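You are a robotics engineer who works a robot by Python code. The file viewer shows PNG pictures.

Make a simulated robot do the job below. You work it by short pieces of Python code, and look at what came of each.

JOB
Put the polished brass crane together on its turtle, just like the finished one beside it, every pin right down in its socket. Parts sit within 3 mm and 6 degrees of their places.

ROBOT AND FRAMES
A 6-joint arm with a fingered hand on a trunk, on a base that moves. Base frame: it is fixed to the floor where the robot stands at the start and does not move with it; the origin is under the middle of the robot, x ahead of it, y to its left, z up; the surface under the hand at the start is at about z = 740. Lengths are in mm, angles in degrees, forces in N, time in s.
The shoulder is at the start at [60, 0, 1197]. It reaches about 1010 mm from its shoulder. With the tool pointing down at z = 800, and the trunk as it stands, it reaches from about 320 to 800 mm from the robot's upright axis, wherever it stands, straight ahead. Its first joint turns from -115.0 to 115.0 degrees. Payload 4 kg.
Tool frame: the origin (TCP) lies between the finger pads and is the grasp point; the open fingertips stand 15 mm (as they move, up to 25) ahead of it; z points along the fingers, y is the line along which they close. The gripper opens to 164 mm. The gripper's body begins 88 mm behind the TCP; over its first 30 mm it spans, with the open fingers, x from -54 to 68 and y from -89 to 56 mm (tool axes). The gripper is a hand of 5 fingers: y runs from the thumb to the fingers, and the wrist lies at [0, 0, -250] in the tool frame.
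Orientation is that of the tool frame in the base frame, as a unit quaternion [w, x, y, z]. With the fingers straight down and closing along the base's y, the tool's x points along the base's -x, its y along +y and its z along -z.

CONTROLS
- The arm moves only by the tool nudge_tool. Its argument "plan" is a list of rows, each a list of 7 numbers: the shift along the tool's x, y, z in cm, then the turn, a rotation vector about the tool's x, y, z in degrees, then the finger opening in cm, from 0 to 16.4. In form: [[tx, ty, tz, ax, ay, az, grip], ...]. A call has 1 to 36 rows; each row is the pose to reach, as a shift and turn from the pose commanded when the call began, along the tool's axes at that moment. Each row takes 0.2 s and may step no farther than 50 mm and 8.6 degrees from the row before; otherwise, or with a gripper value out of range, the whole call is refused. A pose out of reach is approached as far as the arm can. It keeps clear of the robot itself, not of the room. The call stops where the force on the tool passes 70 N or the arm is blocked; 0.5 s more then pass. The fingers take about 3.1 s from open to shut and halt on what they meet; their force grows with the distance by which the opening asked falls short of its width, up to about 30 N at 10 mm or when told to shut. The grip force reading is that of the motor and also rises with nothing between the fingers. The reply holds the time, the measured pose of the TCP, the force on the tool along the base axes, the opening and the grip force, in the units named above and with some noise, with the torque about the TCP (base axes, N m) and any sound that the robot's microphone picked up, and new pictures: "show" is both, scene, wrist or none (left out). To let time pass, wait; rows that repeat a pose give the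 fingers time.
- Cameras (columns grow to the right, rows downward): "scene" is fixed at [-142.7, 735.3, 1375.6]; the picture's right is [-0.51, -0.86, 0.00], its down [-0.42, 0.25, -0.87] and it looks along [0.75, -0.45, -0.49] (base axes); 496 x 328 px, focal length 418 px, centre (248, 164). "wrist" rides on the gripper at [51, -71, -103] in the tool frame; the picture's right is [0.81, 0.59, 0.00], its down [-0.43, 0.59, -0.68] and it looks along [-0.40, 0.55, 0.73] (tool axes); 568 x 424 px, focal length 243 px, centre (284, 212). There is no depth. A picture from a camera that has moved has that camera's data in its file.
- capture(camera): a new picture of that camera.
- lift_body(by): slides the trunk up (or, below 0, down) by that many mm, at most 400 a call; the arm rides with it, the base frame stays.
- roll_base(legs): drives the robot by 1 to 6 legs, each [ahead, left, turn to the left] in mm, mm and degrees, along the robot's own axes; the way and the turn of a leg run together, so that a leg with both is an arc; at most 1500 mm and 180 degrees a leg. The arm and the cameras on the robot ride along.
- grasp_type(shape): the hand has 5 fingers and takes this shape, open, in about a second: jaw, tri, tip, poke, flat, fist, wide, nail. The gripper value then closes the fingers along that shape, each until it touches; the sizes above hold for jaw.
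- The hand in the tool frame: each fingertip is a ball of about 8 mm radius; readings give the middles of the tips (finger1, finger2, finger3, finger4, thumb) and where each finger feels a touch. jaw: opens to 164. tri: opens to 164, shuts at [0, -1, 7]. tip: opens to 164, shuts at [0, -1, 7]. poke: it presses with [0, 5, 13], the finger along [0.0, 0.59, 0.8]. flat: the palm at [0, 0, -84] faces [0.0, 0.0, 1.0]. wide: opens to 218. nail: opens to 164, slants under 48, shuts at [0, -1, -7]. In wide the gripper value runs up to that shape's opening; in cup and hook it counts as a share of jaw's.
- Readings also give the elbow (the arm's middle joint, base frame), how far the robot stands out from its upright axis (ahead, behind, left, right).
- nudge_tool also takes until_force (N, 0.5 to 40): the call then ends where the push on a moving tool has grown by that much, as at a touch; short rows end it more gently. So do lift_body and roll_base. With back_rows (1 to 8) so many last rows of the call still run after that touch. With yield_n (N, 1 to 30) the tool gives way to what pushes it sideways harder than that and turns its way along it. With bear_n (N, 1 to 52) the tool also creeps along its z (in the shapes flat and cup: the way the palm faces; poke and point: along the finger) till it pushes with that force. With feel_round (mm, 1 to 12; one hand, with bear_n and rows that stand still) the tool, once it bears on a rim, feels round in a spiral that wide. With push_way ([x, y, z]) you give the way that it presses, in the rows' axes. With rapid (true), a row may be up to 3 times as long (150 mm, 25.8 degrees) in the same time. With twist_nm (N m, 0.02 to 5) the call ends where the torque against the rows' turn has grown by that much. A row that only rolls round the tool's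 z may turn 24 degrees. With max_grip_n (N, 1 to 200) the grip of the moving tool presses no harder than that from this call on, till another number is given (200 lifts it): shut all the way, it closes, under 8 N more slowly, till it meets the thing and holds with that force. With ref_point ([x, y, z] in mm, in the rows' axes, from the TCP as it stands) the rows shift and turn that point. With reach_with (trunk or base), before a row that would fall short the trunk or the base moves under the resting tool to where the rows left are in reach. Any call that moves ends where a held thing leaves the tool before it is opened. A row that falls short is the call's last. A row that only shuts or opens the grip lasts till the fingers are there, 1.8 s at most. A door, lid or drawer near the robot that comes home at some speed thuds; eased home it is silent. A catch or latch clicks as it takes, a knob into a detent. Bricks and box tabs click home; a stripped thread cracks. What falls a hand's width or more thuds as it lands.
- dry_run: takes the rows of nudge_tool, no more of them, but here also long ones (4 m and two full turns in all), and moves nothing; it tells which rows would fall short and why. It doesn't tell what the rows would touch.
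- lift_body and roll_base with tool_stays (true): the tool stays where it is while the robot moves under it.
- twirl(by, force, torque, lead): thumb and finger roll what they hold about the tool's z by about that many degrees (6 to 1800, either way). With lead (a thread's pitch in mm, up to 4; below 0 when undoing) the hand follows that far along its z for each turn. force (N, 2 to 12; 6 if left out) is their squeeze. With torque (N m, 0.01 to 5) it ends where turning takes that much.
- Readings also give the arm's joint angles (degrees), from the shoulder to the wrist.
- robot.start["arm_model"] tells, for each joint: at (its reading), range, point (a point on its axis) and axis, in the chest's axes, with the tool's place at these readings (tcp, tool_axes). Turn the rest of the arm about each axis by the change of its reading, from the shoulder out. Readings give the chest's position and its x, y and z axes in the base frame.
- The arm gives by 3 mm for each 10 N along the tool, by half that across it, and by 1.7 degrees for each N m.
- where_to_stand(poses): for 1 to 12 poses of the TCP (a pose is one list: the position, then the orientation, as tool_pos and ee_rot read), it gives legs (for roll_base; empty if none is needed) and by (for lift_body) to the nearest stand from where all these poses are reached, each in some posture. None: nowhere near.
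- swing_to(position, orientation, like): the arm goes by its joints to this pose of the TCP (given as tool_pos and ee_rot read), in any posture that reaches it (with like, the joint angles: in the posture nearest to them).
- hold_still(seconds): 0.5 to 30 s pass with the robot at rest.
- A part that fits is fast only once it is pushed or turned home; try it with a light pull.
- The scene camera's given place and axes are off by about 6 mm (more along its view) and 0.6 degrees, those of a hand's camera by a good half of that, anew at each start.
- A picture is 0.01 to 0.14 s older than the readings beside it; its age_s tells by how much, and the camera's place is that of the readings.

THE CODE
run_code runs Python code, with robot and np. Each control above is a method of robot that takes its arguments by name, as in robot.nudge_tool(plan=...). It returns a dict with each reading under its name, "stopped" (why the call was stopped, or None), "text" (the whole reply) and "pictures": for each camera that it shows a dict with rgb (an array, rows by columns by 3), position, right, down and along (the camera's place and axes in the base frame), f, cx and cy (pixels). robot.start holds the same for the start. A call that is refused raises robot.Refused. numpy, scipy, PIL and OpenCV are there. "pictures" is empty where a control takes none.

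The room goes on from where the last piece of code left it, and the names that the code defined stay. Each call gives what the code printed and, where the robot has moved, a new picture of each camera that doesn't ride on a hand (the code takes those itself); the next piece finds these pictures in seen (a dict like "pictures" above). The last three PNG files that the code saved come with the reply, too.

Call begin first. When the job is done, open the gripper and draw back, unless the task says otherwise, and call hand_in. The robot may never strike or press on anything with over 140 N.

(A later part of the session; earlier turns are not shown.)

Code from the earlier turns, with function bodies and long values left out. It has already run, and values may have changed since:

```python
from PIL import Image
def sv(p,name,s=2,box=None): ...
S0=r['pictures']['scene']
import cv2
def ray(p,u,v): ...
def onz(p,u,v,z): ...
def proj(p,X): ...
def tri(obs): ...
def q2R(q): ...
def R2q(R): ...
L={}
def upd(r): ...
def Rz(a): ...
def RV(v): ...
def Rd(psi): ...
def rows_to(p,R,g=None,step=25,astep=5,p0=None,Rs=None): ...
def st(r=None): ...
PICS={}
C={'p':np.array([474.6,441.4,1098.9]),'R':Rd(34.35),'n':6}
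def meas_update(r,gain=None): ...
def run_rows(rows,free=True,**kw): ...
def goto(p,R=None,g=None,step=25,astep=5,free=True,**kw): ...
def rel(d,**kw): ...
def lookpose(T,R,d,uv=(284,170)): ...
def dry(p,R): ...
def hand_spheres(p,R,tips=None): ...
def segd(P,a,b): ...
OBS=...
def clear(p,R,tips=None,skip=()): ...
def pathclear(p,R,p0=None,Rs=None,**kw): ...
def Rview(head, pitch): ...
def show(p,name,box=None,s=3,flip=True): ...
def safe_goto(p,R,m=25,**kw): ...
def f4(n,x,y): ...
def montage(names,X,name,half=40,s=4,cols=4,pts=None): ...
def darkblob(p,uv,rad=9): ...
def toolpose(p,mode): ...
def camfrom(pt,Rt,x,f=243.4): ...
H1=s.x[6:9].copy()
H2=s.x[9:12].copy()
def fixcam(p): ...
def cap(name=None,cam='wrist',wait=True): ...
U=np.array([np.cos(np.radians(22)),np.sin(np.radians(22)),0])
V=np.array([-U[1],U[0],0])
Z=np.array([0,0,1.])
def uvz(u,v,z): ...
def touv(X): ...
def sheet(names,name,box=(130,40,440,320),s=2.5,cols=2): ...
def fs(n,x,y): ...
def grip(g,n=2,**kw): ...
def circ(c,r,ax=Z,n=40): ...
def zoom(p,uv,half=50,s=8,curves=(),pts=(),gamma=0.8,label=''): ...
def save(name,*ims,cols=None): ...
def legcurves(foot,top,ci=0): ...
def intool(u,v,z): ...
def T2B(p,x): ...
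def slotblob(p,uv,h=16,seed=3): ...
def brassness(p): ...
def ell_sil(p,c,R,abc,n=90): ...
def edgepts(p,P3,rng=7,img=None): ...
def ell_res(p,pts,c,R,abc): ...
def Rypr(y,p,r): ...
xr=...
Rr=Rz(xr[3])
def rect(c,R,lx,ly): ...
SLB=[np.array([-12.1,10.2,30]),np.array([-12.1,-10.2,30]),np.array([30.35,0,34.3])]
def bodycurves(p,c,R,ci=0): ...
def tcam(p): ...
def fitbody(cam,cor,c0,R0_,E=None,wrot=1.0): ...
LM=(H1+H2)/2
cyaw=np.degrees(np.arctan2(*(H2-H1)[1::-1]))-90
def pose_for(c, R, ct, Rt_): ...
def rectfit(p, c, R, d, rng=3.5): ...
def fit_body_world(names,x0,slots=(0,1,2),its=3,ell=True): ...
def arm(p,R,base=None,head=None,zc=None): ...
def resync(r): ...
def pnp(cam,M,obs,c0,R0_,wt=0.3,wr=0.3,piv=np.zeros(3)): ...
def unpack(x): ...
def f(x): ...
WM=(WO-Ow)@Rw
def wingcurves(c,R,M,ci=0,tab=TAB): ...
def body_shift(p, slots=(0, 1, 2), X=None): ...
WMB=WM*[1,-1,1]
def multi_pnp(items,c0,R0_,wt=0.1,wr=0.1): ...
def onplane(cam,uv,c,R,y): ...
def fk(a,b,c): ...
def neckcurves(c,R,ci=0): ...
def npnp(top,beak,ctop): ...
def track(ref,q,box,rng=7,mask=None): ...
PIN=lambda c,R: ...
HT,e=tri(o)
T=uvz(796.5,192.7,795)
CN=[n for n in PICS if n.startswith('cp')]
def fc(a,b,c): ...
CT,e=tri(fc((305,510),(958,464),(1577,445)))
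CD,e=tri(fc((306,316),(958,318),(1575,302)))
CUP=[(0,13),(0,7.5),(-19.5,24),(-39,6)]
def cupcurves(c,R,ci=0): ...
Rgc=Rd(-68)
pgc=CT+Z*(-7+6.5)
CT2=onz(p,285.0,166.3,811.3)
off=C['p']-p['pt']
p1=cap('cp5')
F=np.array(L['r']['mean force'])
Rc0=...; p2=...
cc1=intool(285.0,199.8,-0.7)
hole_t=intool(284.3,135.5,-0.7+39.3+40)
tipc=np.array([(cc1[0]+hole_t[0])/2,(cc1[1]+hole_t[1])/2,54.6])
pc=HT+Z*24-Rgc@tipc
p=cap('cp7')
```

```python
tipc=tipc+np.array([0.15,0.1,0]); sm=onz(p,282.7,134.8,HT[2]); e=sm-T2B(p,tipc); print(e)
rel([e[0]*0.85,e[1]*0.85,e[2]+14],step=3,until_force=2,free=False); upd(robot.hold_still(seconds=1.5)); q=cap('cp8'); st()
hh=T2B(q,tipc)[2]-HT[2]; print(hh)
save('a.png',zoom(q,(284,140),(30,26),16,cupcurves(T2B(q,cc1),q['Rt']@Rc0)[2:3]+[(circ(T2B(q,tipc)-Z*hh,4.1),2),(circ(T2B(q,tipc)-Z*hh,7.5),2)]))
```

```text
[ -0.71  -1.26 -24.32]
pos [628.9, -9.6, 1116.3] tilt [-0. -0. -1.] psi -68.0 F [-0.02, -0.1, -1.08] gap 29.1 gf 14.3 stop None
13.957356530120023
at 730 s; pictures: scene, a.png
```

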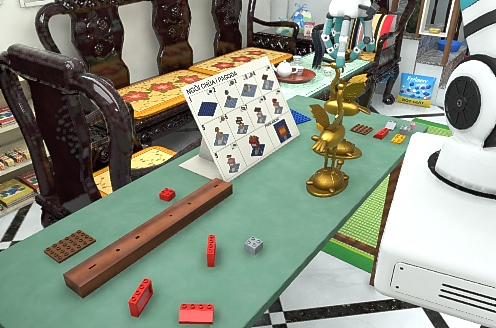

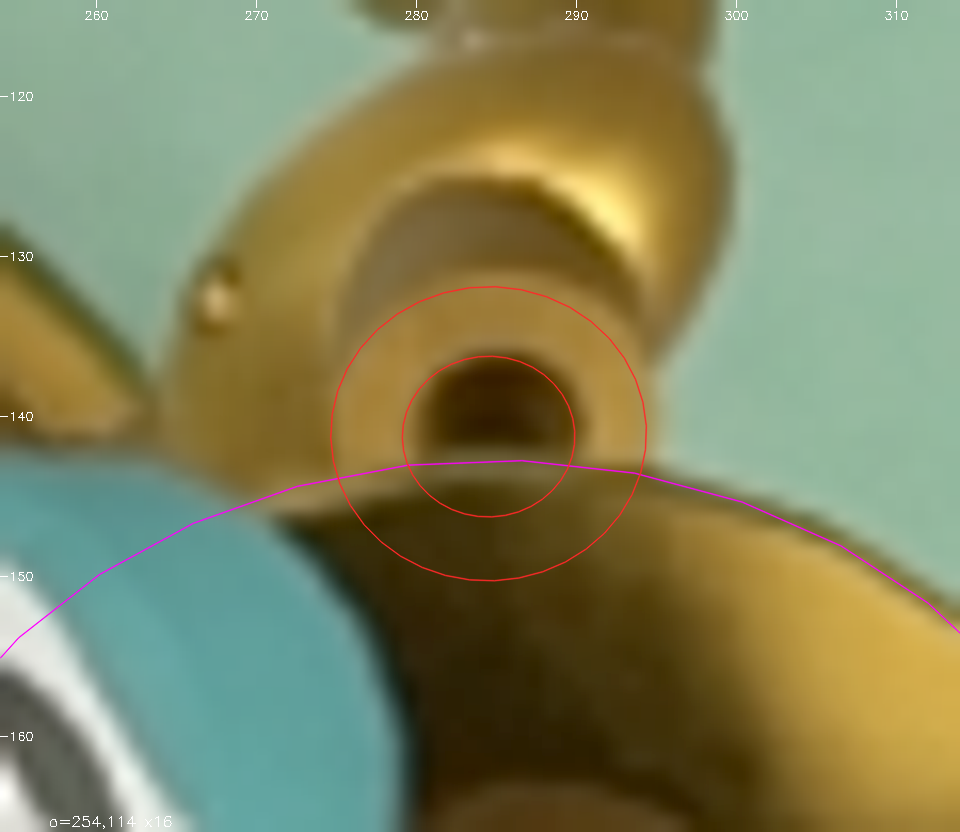

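```python
rel([-0.25,0.5,-9],step=2,until_force=2,free=False)
r=rel([0,0,-11],step=1.0,until_force=1.5,free=False); q2=cap('cp9'); st(); print('tip over socket',T2B(q2,tipc)-HT)
save('a.png',zoom(q2,(275,165),(60,55),8,cupcurves(T2B(q2,cc1),q2['Rt']@Rc0)[:3]+[(c,1) for c,_ in neckcurves(HT-Z*118.5,Rz(-68))]))
```

```text
pos [627.9, -9.9, 1096.7] tilt [-0. -0. -1.] psi -68.0 F [0.09, 0.36, -0.62] gap 29.1 gf 14.1 stop None
tip over socket [-1.14 -0.22 -5.55]
at 734 s; pictures: scene, a.png
```

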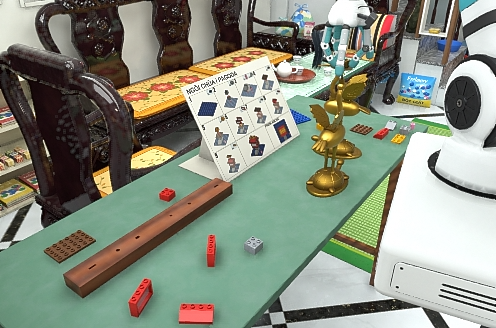

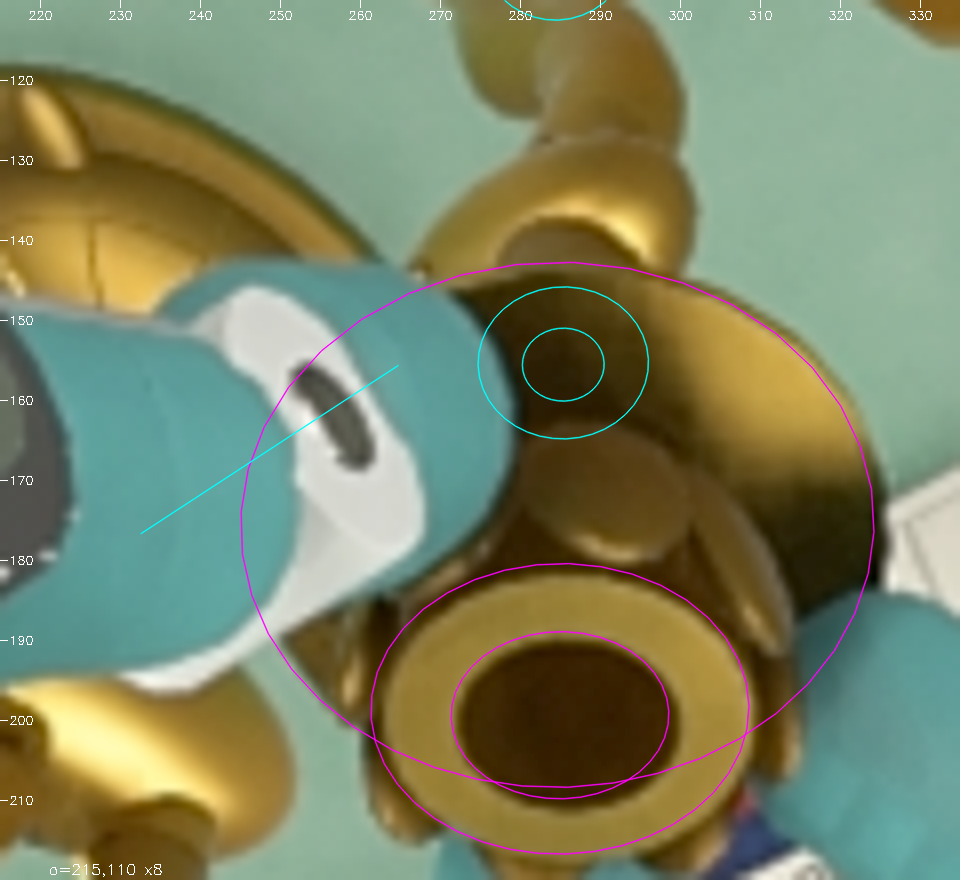

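```python
r=rel([0.3,0,-13],step=1.0,until_force=2.5,free=False); q3=cap('cp10'); st(); print('tip over socket',T2B(q3,tipc)-HT,'top',T2B(q3,cc1))
save('a.png',zoom(q3,(275,150),(60,70),7,cupcurves(T2B(q3,cc1),q3['Rt']@Rc0)[:3]+[(c,1) for c,_ in neckcurves(HT-Z*118.5,Rz(-68))]))
```

```text
pos [628.8, -8.9, 1084.7] tilt [-0. -0. -1.] psi -68.0 F [0.02, -0.25, -0.02] gap 30.1 gf 13.9 stop None
tip over socket [ -0.66  -0.2  -18.32] top [ 628.81   -9.89 1084.53]
at 738 s; pictures: scene, a.png
```

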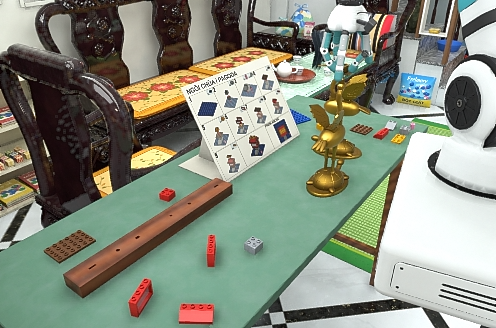

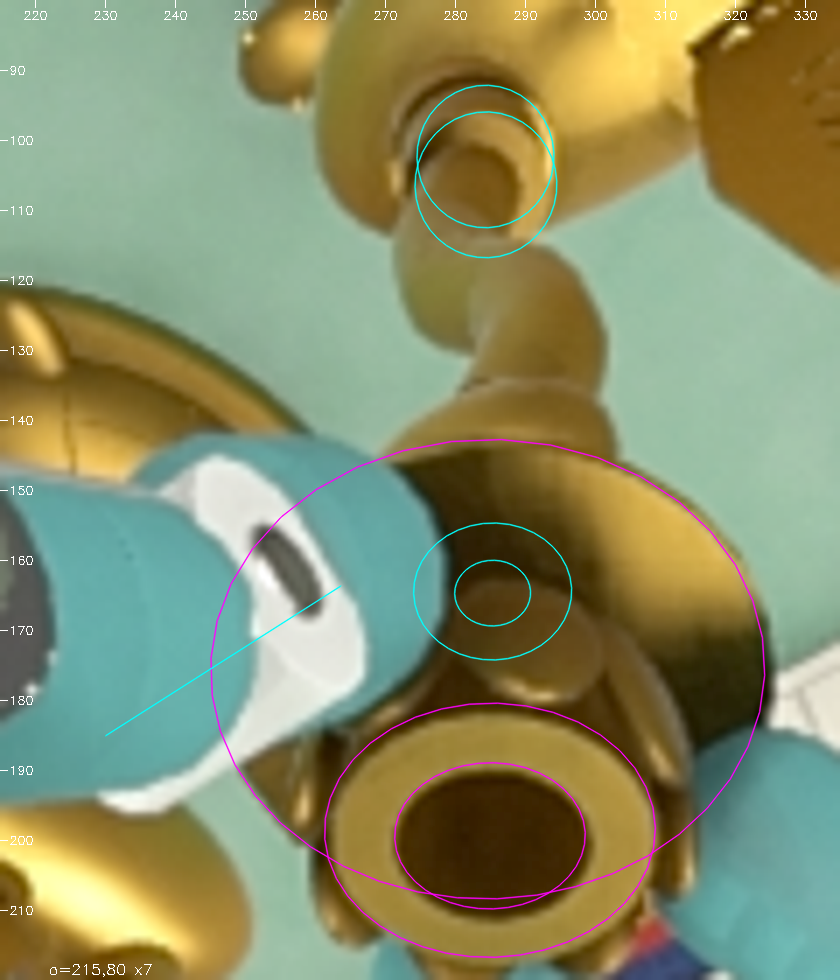

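```python
for k in range(2):
    r=rel([0,0,-0.8],step=0.8,free=False); upd(robot.hold_still(seconds=0.5)); st()
rel([0,0,1.2],step=0.6,free=False); upd(robot.hold_still(seconds=0.5)); st()
grip(3.6,2); grip(5.5,2); p=cap('cp11'); st(); print(L['r'].get('touch'))
rel([0,0,55],step=8,until_force=3); grip(15,3)
OBS['mycup']=(HT+Z*15,HT+Z*30,27)
def survey(tag,views):
    out=[]
    for i,(head,pitch,T,d,uv) in enumerate(views):
        R=Rview(head,pitch); p=lookpose(T,R,d,uv)
        try:
            if pathclear(p,R)[1]<15:
                safe_goto([C['p'][0],C['p'][1],max(C['p'][2],1150)],C['R'],m=10); safe_goto([p[0],p[1],max(p[2],1150)],R,m=10)
            safe_goto(p,R,m=15); cap('%s%d'%(tag,i)); out.append('%s%d'%(tag,i)); print(i,p)
        except Exception as e: print(i,p,str(e)[:100])
    return out
TM=np.array([LM[0],LM[1],930])
FV=[(-14,0,TM,330,(284,140)),(-25,20,TM,370,(284,175)),(22,25,TM,340,(284,175)),(70,12,TM,350,(284,170))]
FN=survey('f',FV)
Rb=Rz(cyaw); Bn=np.array([LM[0],LM[1],894.8])
def nominal(p,ci=1):
    c=Bn+Rb@SLB[2]; return bodycurves(p,Bn,Rb,ci)[:1]+neckcurves(c-Z*0.5,Rb,ci)+cupcurves(c+Z*155.5,Rb,ci)[:3]+legcurves(H1-Z,H1+Z*112,ci)[:2]+legcurves(H2-Z,H2+Z*112,ci)[:2]
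save('a.png',*[zoom(PICS[n],proj(PICS[n],TM+Z*15),(75,125),4,nominal(PICS[n]),label=n) for n in FN],cols=4)
```

```text
pos [628.7, -9.9, 1083.3] tilt [-0. -0. -1.] psi -68.0 F [-0.06, 0.13, 1.53] gap 30.4 gf 14.1 stop None
pos [628.9, -9.7, 1083.1] tilt [-0. -0. -1.] psi -68.0 F [-0.19, 0.01, 2.71] gap 30.0 gf 14.1 stop None
pos [627.1, -9.5, 1083.4] tilt [-0. -0. -1.] psi -68.0 F [-0.2, -0.3, 1.04] gap 29.4 gf 14.2 stop None
pos [628.5, -7.4, 1083.1] tilt [-0. -0. -1.] psi -68.0 F [0.17, -0.16, 0.17] gap 54.5 gf 0.0 stop None
None
0 [ 563.09   26.74 1123.02] clearance ('mycup', 9)
1 [ 454.54   89.5  1080.68]
2 [ 462.99  -50.26 1048.79]
3 [ 571.28 -118.35 1095.54]
at 759 s; pictures: scene
```

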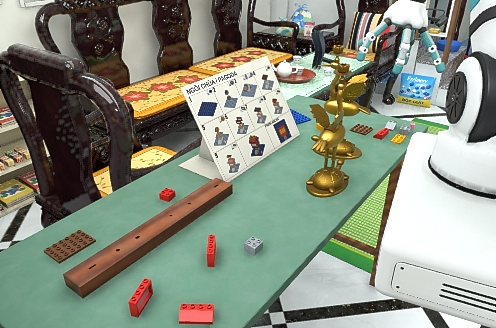

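```python
save('a.png',*[zoom(PICS[n],proj(PICS[n],TM+Z*15),(75,125),4,nominal(PICS[n]),label=n) for n in FN],cols=3)
```

```text
at 759 s; pictures: a.png
```

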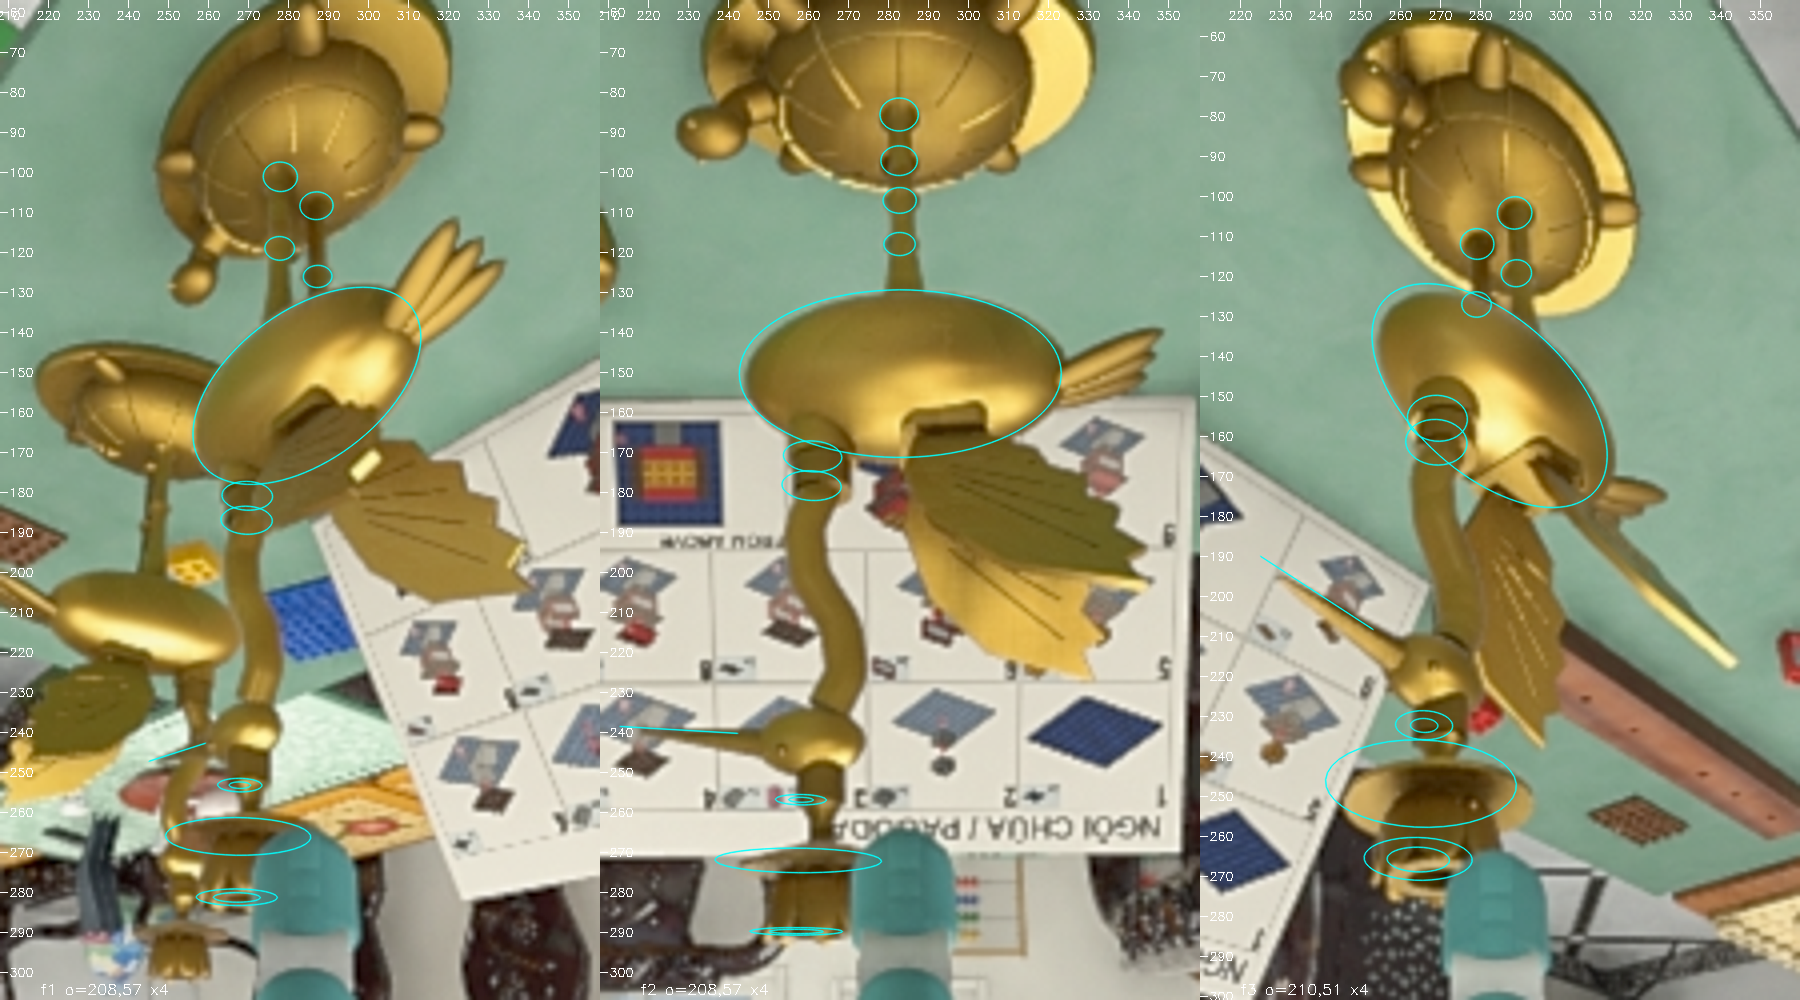

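```python
CN0=Bn+Rb@SLB[2]+Z*155.5; print('nominal cup top',CN0,touv(CN0))
safe_goto([560,-80,1165],C['R'],m=12); goto([600,-30,1165],Rd(-68),g=5.5); goto([629.8,-10.3,1160],Rgc); goto([629.8,-10.3,1118],Rgc,step=8,until_force=2); p=cap('u0'); st()
save('a.png',zoom(p,(284,125),(65,70),7,cupcurves(CN0,Rb,1)[:3]+bodycurves(p,Bn,Rb,1)[:1]+neckcurves(Bn+Rb@SLB[2],Rb,1)[:2]))
```

```text
nominal cup top [ 630.36  -15.43 1084.6 ] [ 578.68 -250.45 1084.6 ]
pos [629.5, -9.7, 1116.9] tilt [ 0.  0. -1.] psi -68.1 F [0.09, 0.22, 0.31] gap 54.9 gf 0.0 stop None
at 769 s; pictures: scene, a.png
```

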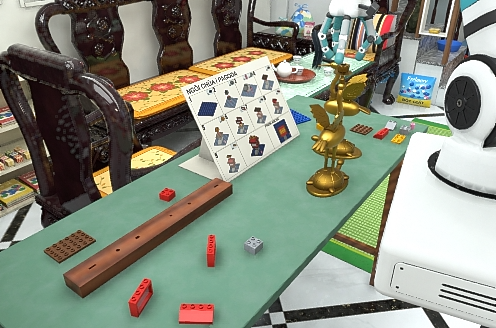

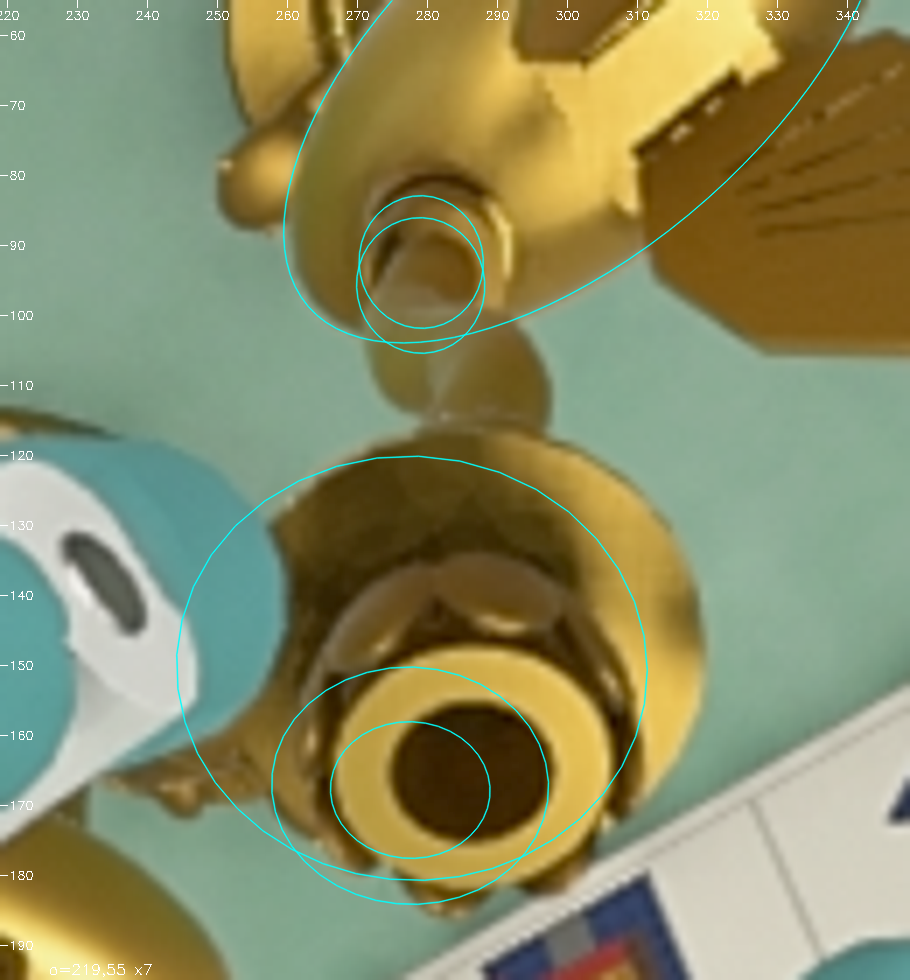

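```python
CT3=onz(p,286.5,165.2,1084.8); print(CT3,touv(CT3-CN0)); off=C['p']-p['pt']
goto(np.array([CT3[0]+0.3,CT3[1]+0.3,1084.5])+off,Rgc,step=5,until_force=2,free=False); st()
grip(3.8,2); grip(0.0,3,max_grip_n=8); q=cap('u1'); st(); print(L['r'].get('touch'))
def nomview(q): return zoom(q,(283,100),(42,38),7,bodycurves(q,Bn,Rb,1)[:1]+neckcurves(Bn+Rb@SLB[2],Rb,1)[:2],label='%.1f'%((T2B(q,cc1)-CN0)@V))
ims=[nomview(q)]
for k,dv in enumerate([3,3,2]):
    rel(-V*dv-U*0.4,step=0.7,until_force=1.5,free=False); q=cap('u%d'%(k+2)); st(); ims.append(nomview(q)); print(touv(T2B(q,cc1)-CN0))
save('a.png',*ims,cols=2)
```

```text
[ 629.46   -9.21 1084.8 ] [1.5  6.11 0.2 ]
pos [630.5, -8.4, 1085.1] tilt [ 0.  0. -1.] psi -68.1 F [-0.7, 0.4, 0.4] gap 54.9 gf 0.1 stop None
pos [630.7, -8.1, 1085.0] tilt [ 0.  0. -1.] psi -68.1 F [0.11, 0.02, 1.02] gap 35.4 gf 7.8 stop None
[None, [9.4, 11.1, 4.1], [-9.7, 11.7, 5.0], None, [0.1, -17.3, 4.0]]
  [resync] stopped in row 5: the force on the tool changed by as much as was asked; the commanded pose now lies on the row's line, as far along as the tool got [ 0.69  1.13 -0.71]
pos [631.0, -10.1, 1084.9] tilt [ 0.  0. -1.] psi -68.1 F [0.17, 0.24, 0.92] gap 34.2 gf 8.8 stop None
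[2.78 4.03 0.23]
pos [631.5, -12.8, 1084.3] tilt [ 0.  0. -1.] psi -68.1 F [0.15, -0.03, 0.75] gap 33.7 gf 8.3 stop None
[ 2.41  0.86 -0.  ]
pos [630.9, -15.2, 1083.3] tilt [ 0.  0. -1.] psi -68.1 F [0.18, -0.22, 0.38] gap 33.7 gf 8.1 stop None
[ 1.74 -1.27 -0.17]
at 779 s; pictures: scene, a.png
```

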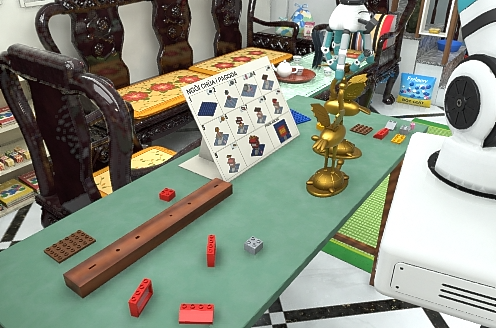

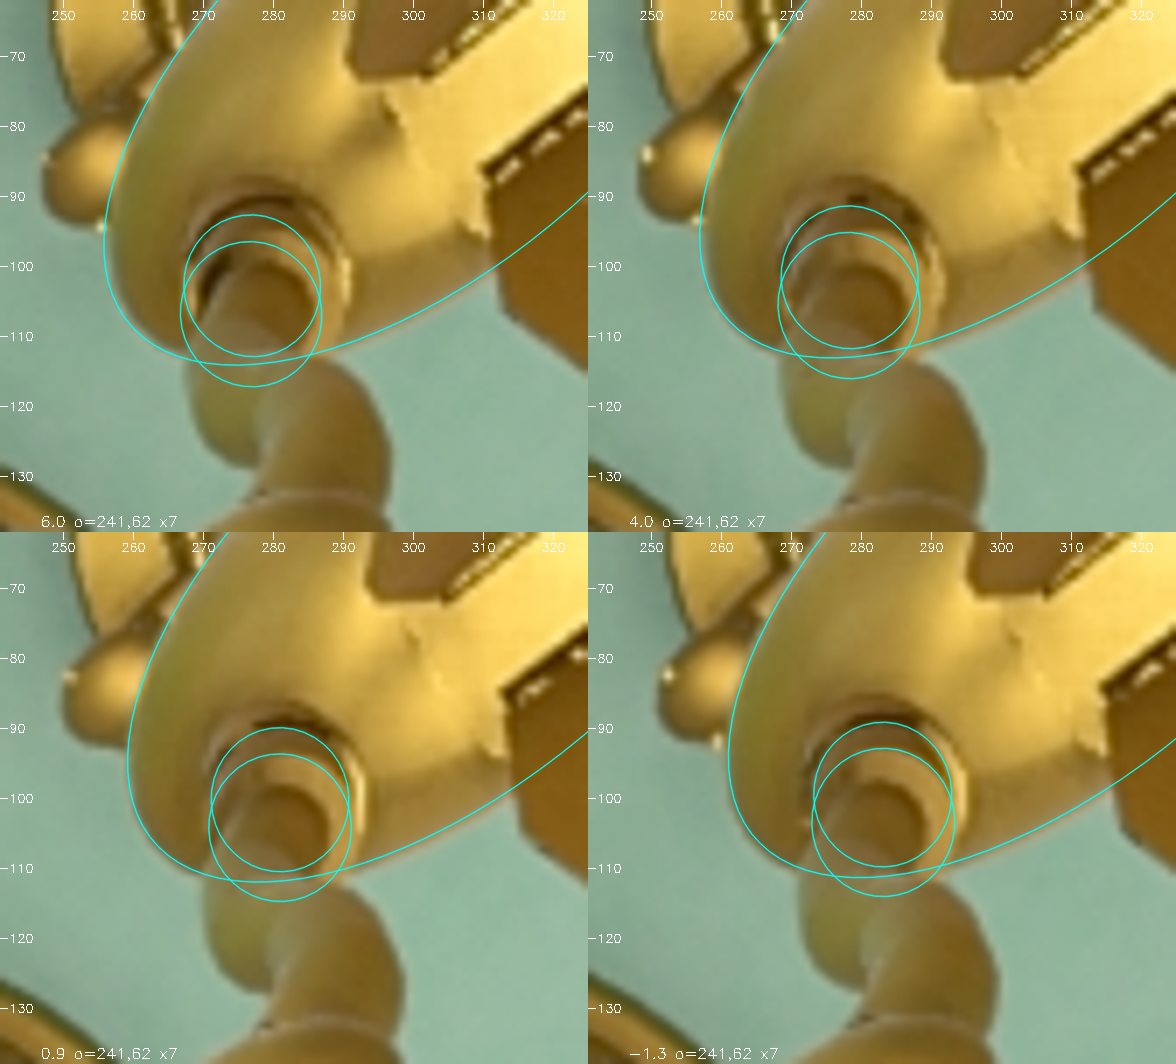

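```python
rel(-U*1.2+V*0.3,step=0.6,free=False); q=cap('u5'); st(); print(touv(T2B(q,cc1)-CN0))
grip(3.9,2); q1=cap('u6'); grip(5.5,2); upd(robot.hold_still(seconds=3)); q2=cap('u7'); st(); print(L['r'].get('touch'))
save('a.png',*[zoom(x,(283,145),(48,80),6,bodycurves(x,Bn,Rb,1)[:1]+neckcurves(Bn+Rb@SLB[2],Rb,1)[:2]+cupcurves(CN0,Rb,1)[:3]) for x in(q,q1,q2)])
```

```text
pos [630.5, -15.8, 1084.1] tilt [ 0.  0. -1.] psi -68.1 F [0.18, -0.56, -0.08] gap 34.7 gf 7.2 stop None
[ 0.53 -1.03  0.08]
pos [630.7, -15.5, 1084.4] tilt [ 0.  0. -1.] psi -68.1 F [-0.15, 0.05, -0.62] gap 55.7 gf 0.1 stop None
None
at 786 s; pictures: scene, a.png
```

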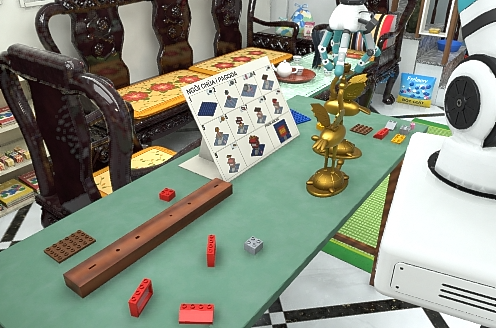

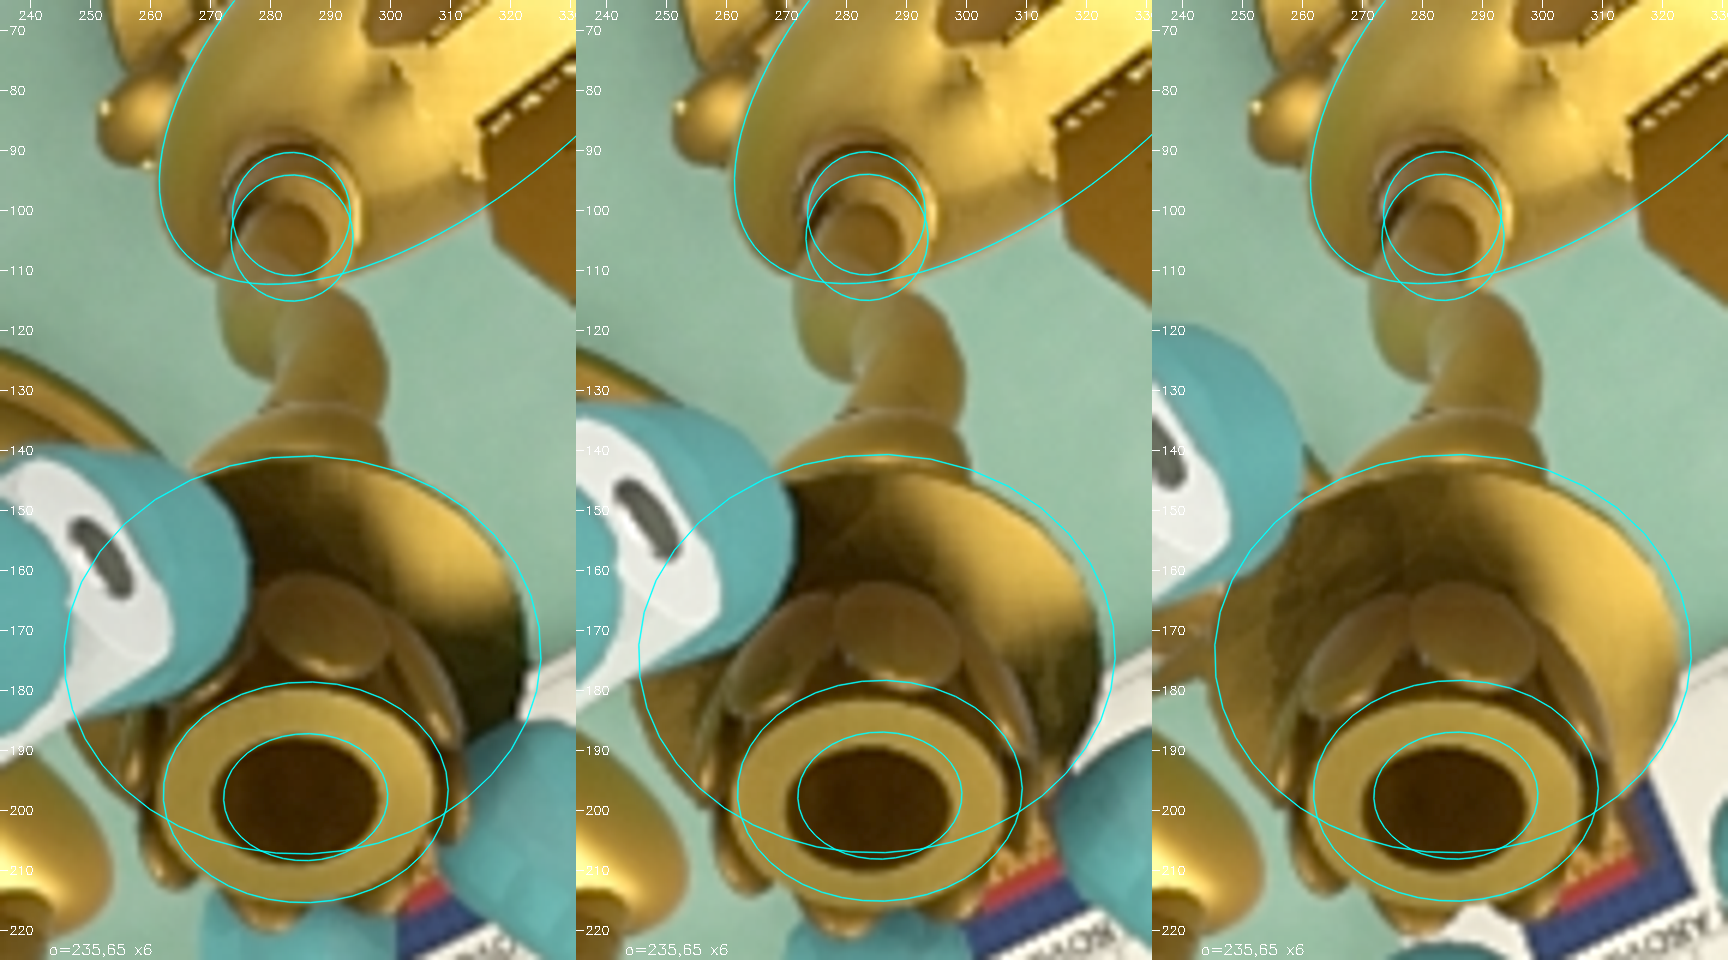

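```python
rel([0,0,70],step=8,until_force=3); grip(16.4,3); upd(robot.hold_still(seconds=15))
GN=survey('g',[(-25,20,TM,370,(284,175)),(22,25,TM,340,(284,175)),(70,12,TM,350,(284,170))])
save('a.png',*[zoom(PICS[n],proj(PICS[n],TM+Z*15),(75,125),4,nominal(PICS[n]),label=n) for n in GN],cols=3)
TR=np.array([xr[0],xr[1],930])
for nm,T,head in[('mine',TM,22),('ref',TR,xr[3]-90)]:
  for pitch,d,dz in[(35,260,10),(40,270,40)]:
    R=Rview(head,pitch); p=lookpose(T+Z*dz,R,d,(284,200)); print(nm,p,clear(p,R),arm(p,R),dry(p,R)[:25])
```

```text
0 [ 454.54   89.5  1080.68]
1 [ 462.99  -50.26 1048.79]
2 [ 571.28 -118.35 1095.54] clearance ('mycup', 12)
mine [507.8  -32.16 973.89] ('myneck', 25) (389, 36) every row is in reach
fin
mine [496.37 -36.78 995.09] ('mycup', 31) (379, 41) every row is in reach
fin
ref [683.83 -55.46 973.89] ('mycup', -70) (502, 20) every row is in reach
fin
ref [675.97 -45.94 995.09] ('mycup', -62) (477, 22) every row is in reach
fin
at 818 s; pictures: scene, a.png
```

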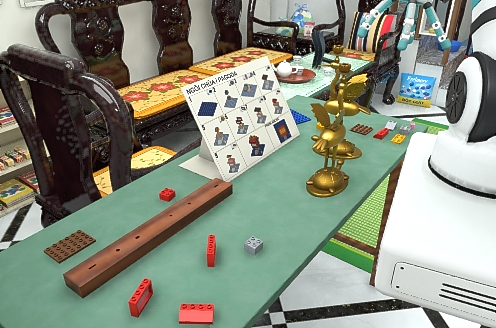

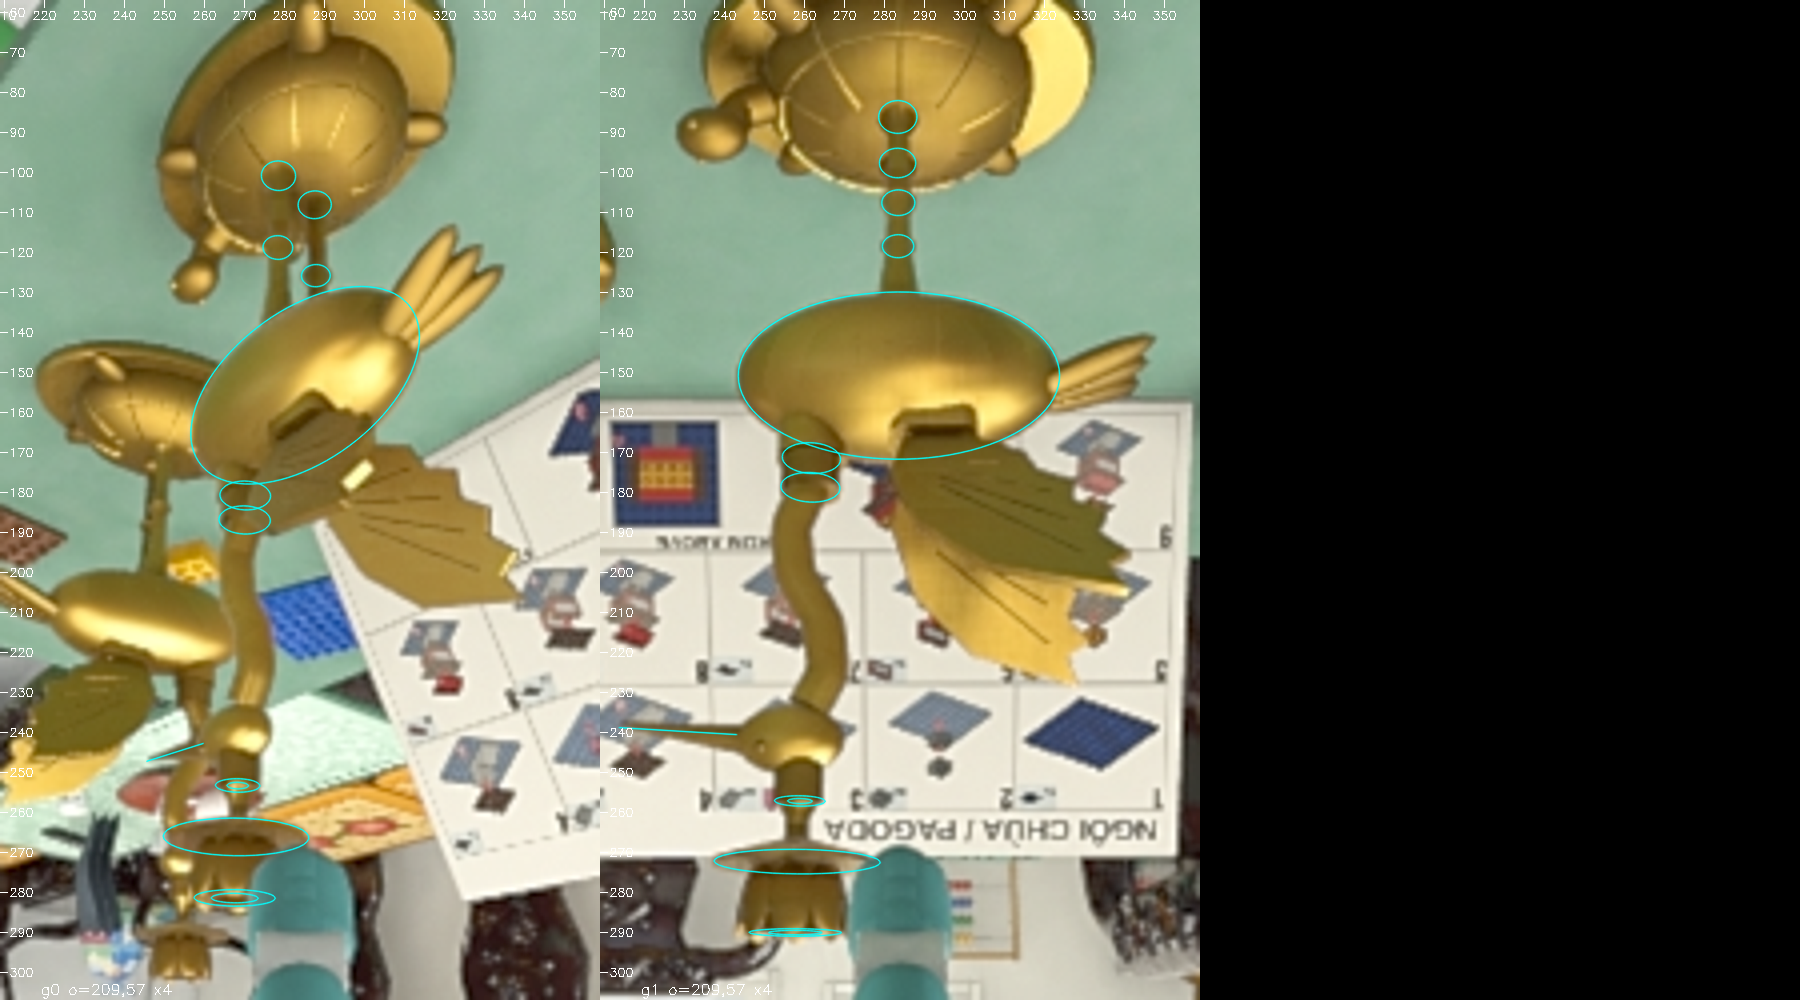

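```python
R=Rview(22,36); p=lookpose(TM+Z*30,R,285,(284,205)); print(p,pathclear(p,R),arm(p,R))
safe_goto(p,R,m=18,step=12,astep=3); q=cap('side'); st()
show(q,'a.png',(204,70,364,340),5)
Rr=Rz(41.5); Br=np.array([760.0,-148.2,893.8])
def wings_at(c,R): return [(c+R@SLB[0]+np.vstack([WM[:14],WM[:1]])@R.T,0),(c+R@SLB[1]+np.vstack([WMB[:14],WMB[:1]])@R.T,1)]
ims=[zoom(PICS[n],proj(PICS[n],c+R_@[-30,0,62]),(45,42),6,wings_at(c,R_),label=n) for n,c,R_ in[('side',Bn,Rb),('g1',Bn,Rb),('g0',Bn,Rb),('r2',Br,Rr),('r1',Br,Rr),('r3',Br,Rr)]]
save('b.png',*ims,cols=3)
```

```text
[483.53 -41.96 992.27] ('mycup', 14) (379, 39)
Traceback (most recent call last):
  File "code102", line 3, in <module>
    safe_goto(p,R,m=18,step=12,astep=3); q=cap('side'); st()
    ~~~~~~~~~^^^^^^^^^^^^^^^^^^^^^^^^^^
  File "code10", line 11, in safe_goto
    if c[1]<m: raise Exception('clearance %s'%(c,))
               ^^^^^^^^^^^^^^^^^^^^^^^^^^^^^^^^^^^^
Exception: clearance ('mycup', 14)
at 818 s; pictures: none, as the robot has not moved
```

```python
print(C['p'],clear(C['p'],C['R']))
via=uvz(420,-225,1090); print(pathclear(via,Rview(35,20)))
safe_goto(via,Rview(35,20),m=20,step=12,astep=3)
safe_goto(p,R,m=18,step=12,astep=3); q=cap('side'); st()
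show(q,'a.png',(204,70,364,340),5)
Rr=Rz(41.5); Br=np.array([760.0,-148.2,893.8])
def wings_at(c,R): return [(c+R@SLB[0]+np.vstack([WM[:14],WM[:1]])@R.T,0),(c+R@SLB[1]+np.vstack([WMB[:14],WMB[:1]])@R.T,1)]
ims=[zoom(PICS[n],proj(PICS[n],c+R_@[-30,0,62]),(45,42),6,wings_at(c,R_),label=n) for n,c,R_ in[('side',Bn,Rb),('g1',Bn,Rb),('g0',Bn,Rb),('r2',Br,Rr),('r1',Br,Rr),('r3',Br,Rr)]]
save('b.png',*ims,cols=3)
```

```text
[ 571.33 -118.06 1150.03] ('mycup', 57)
('mycup', 45)
pos [483.8, -40.6, 992.9] tilt [ 0.55  0.22 -0.81] psi -25.7 F [-0.11, 0.09, 0.11] gap 163.6 gf 0.0 stop None
at 824 s; pictures: scene, a.png, b.png
```

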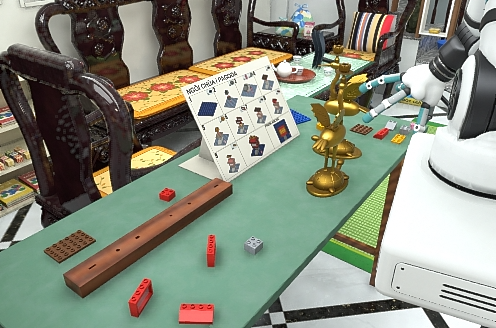

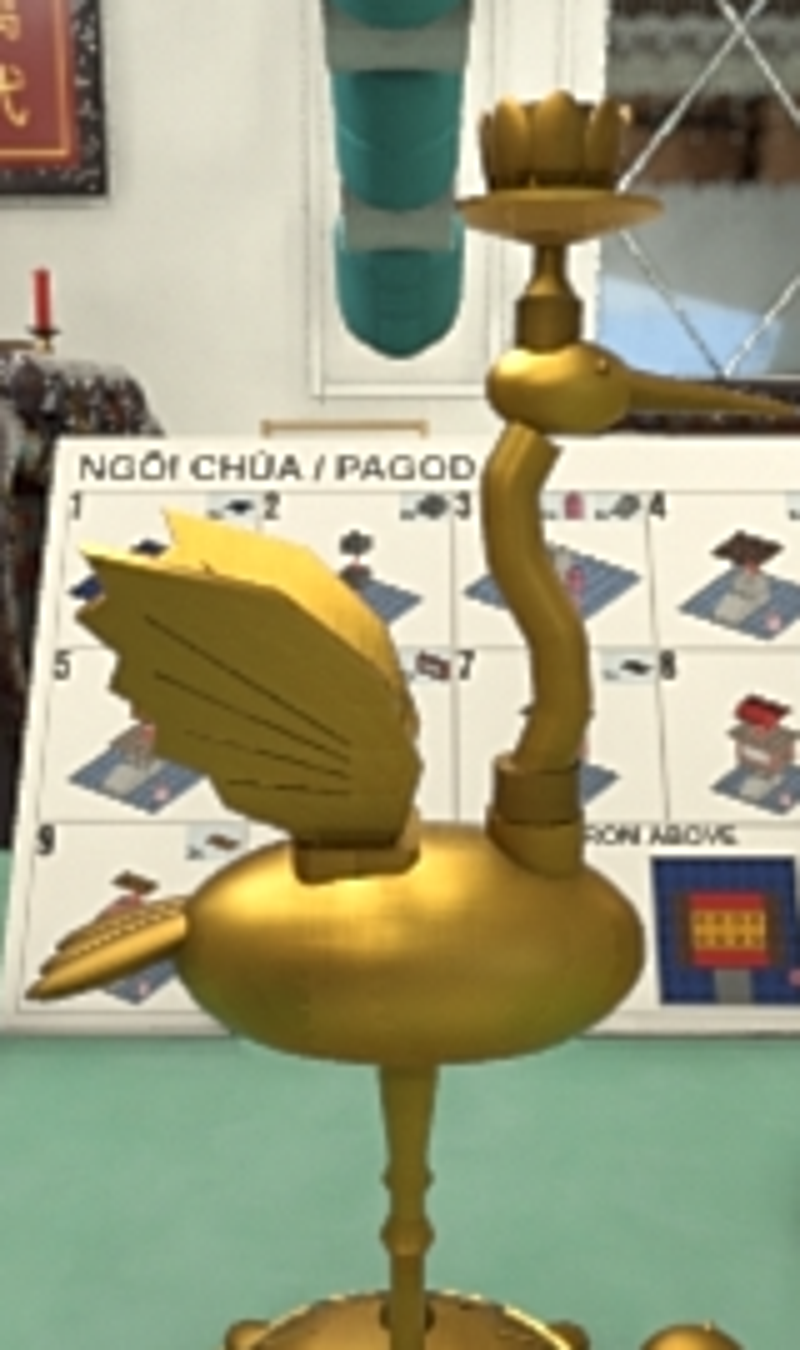

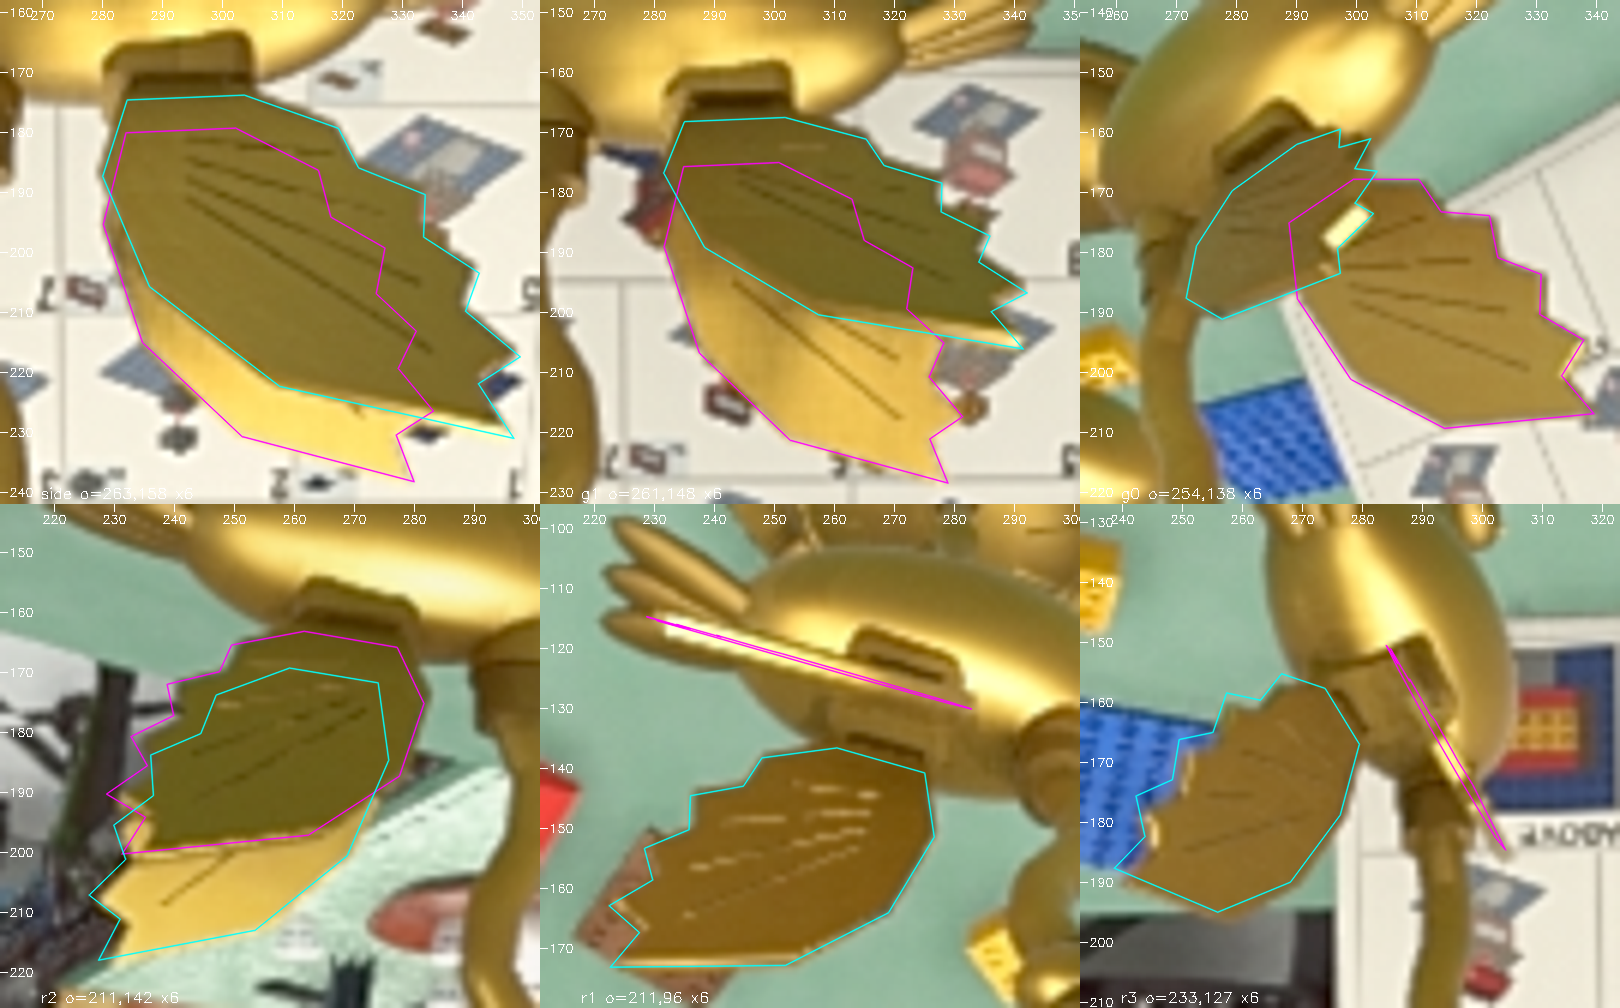

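```python
safe_goto(uvz(440,-170,1070),Rview(22,22),m=20,step=12,astep=3)
safe_goto(uvz(480,0,1110),Rview(-25,10),m=25,step=15,astep=4)
upd(robot.hold_still(seconds=20)); q=cap('end'); st()
save('a.png',zoom(q,proj(q,TM+Z*15),(75,105),5,nominal(q)))
safe_goto(uvz(520,120,1200),Rd(-40),m=25,step=15,astep=4); upd(robot.hold_still(seconds=1)); st(); print(clear(C['p'],C['R']))
Se=cap(cam='scene',wait=False)
d=np.abs(cv2.GaussianBlur(Se['rgb'].astype(np.float32),(0,0),0.7)-cv2.GaussianBlur(S0['rgb'].astype(np.float32),(0,0),0.7)).max(2)
im=np.vstack([Se['rgb'].astype(np.uint8),np.repeat(np.clip(d*3,0,255).astype(np.uint8)[...,None],3,2)])
Image.fromarray(im).resize((496*5//2,328*5),Image.LANCZOS).save('b.png')
```

```text
pos [442.6, 179.9, 1113.3] tilt [ 0.16 -0.07 -0.98] psi -78.2 F [0.08, -0.13, 0.02] gap 163.6 gf 0.1 stop None
pos [435.6, 305.8, 1199.9] tilt [ 0.  0. -1.] psi -40.1 F [-0.2, 0.03, 0.12] gap 163.6 gf 0.0 stop None
('mycup', 249)
at 854 s; pictures: scene, a.png, b.png
```

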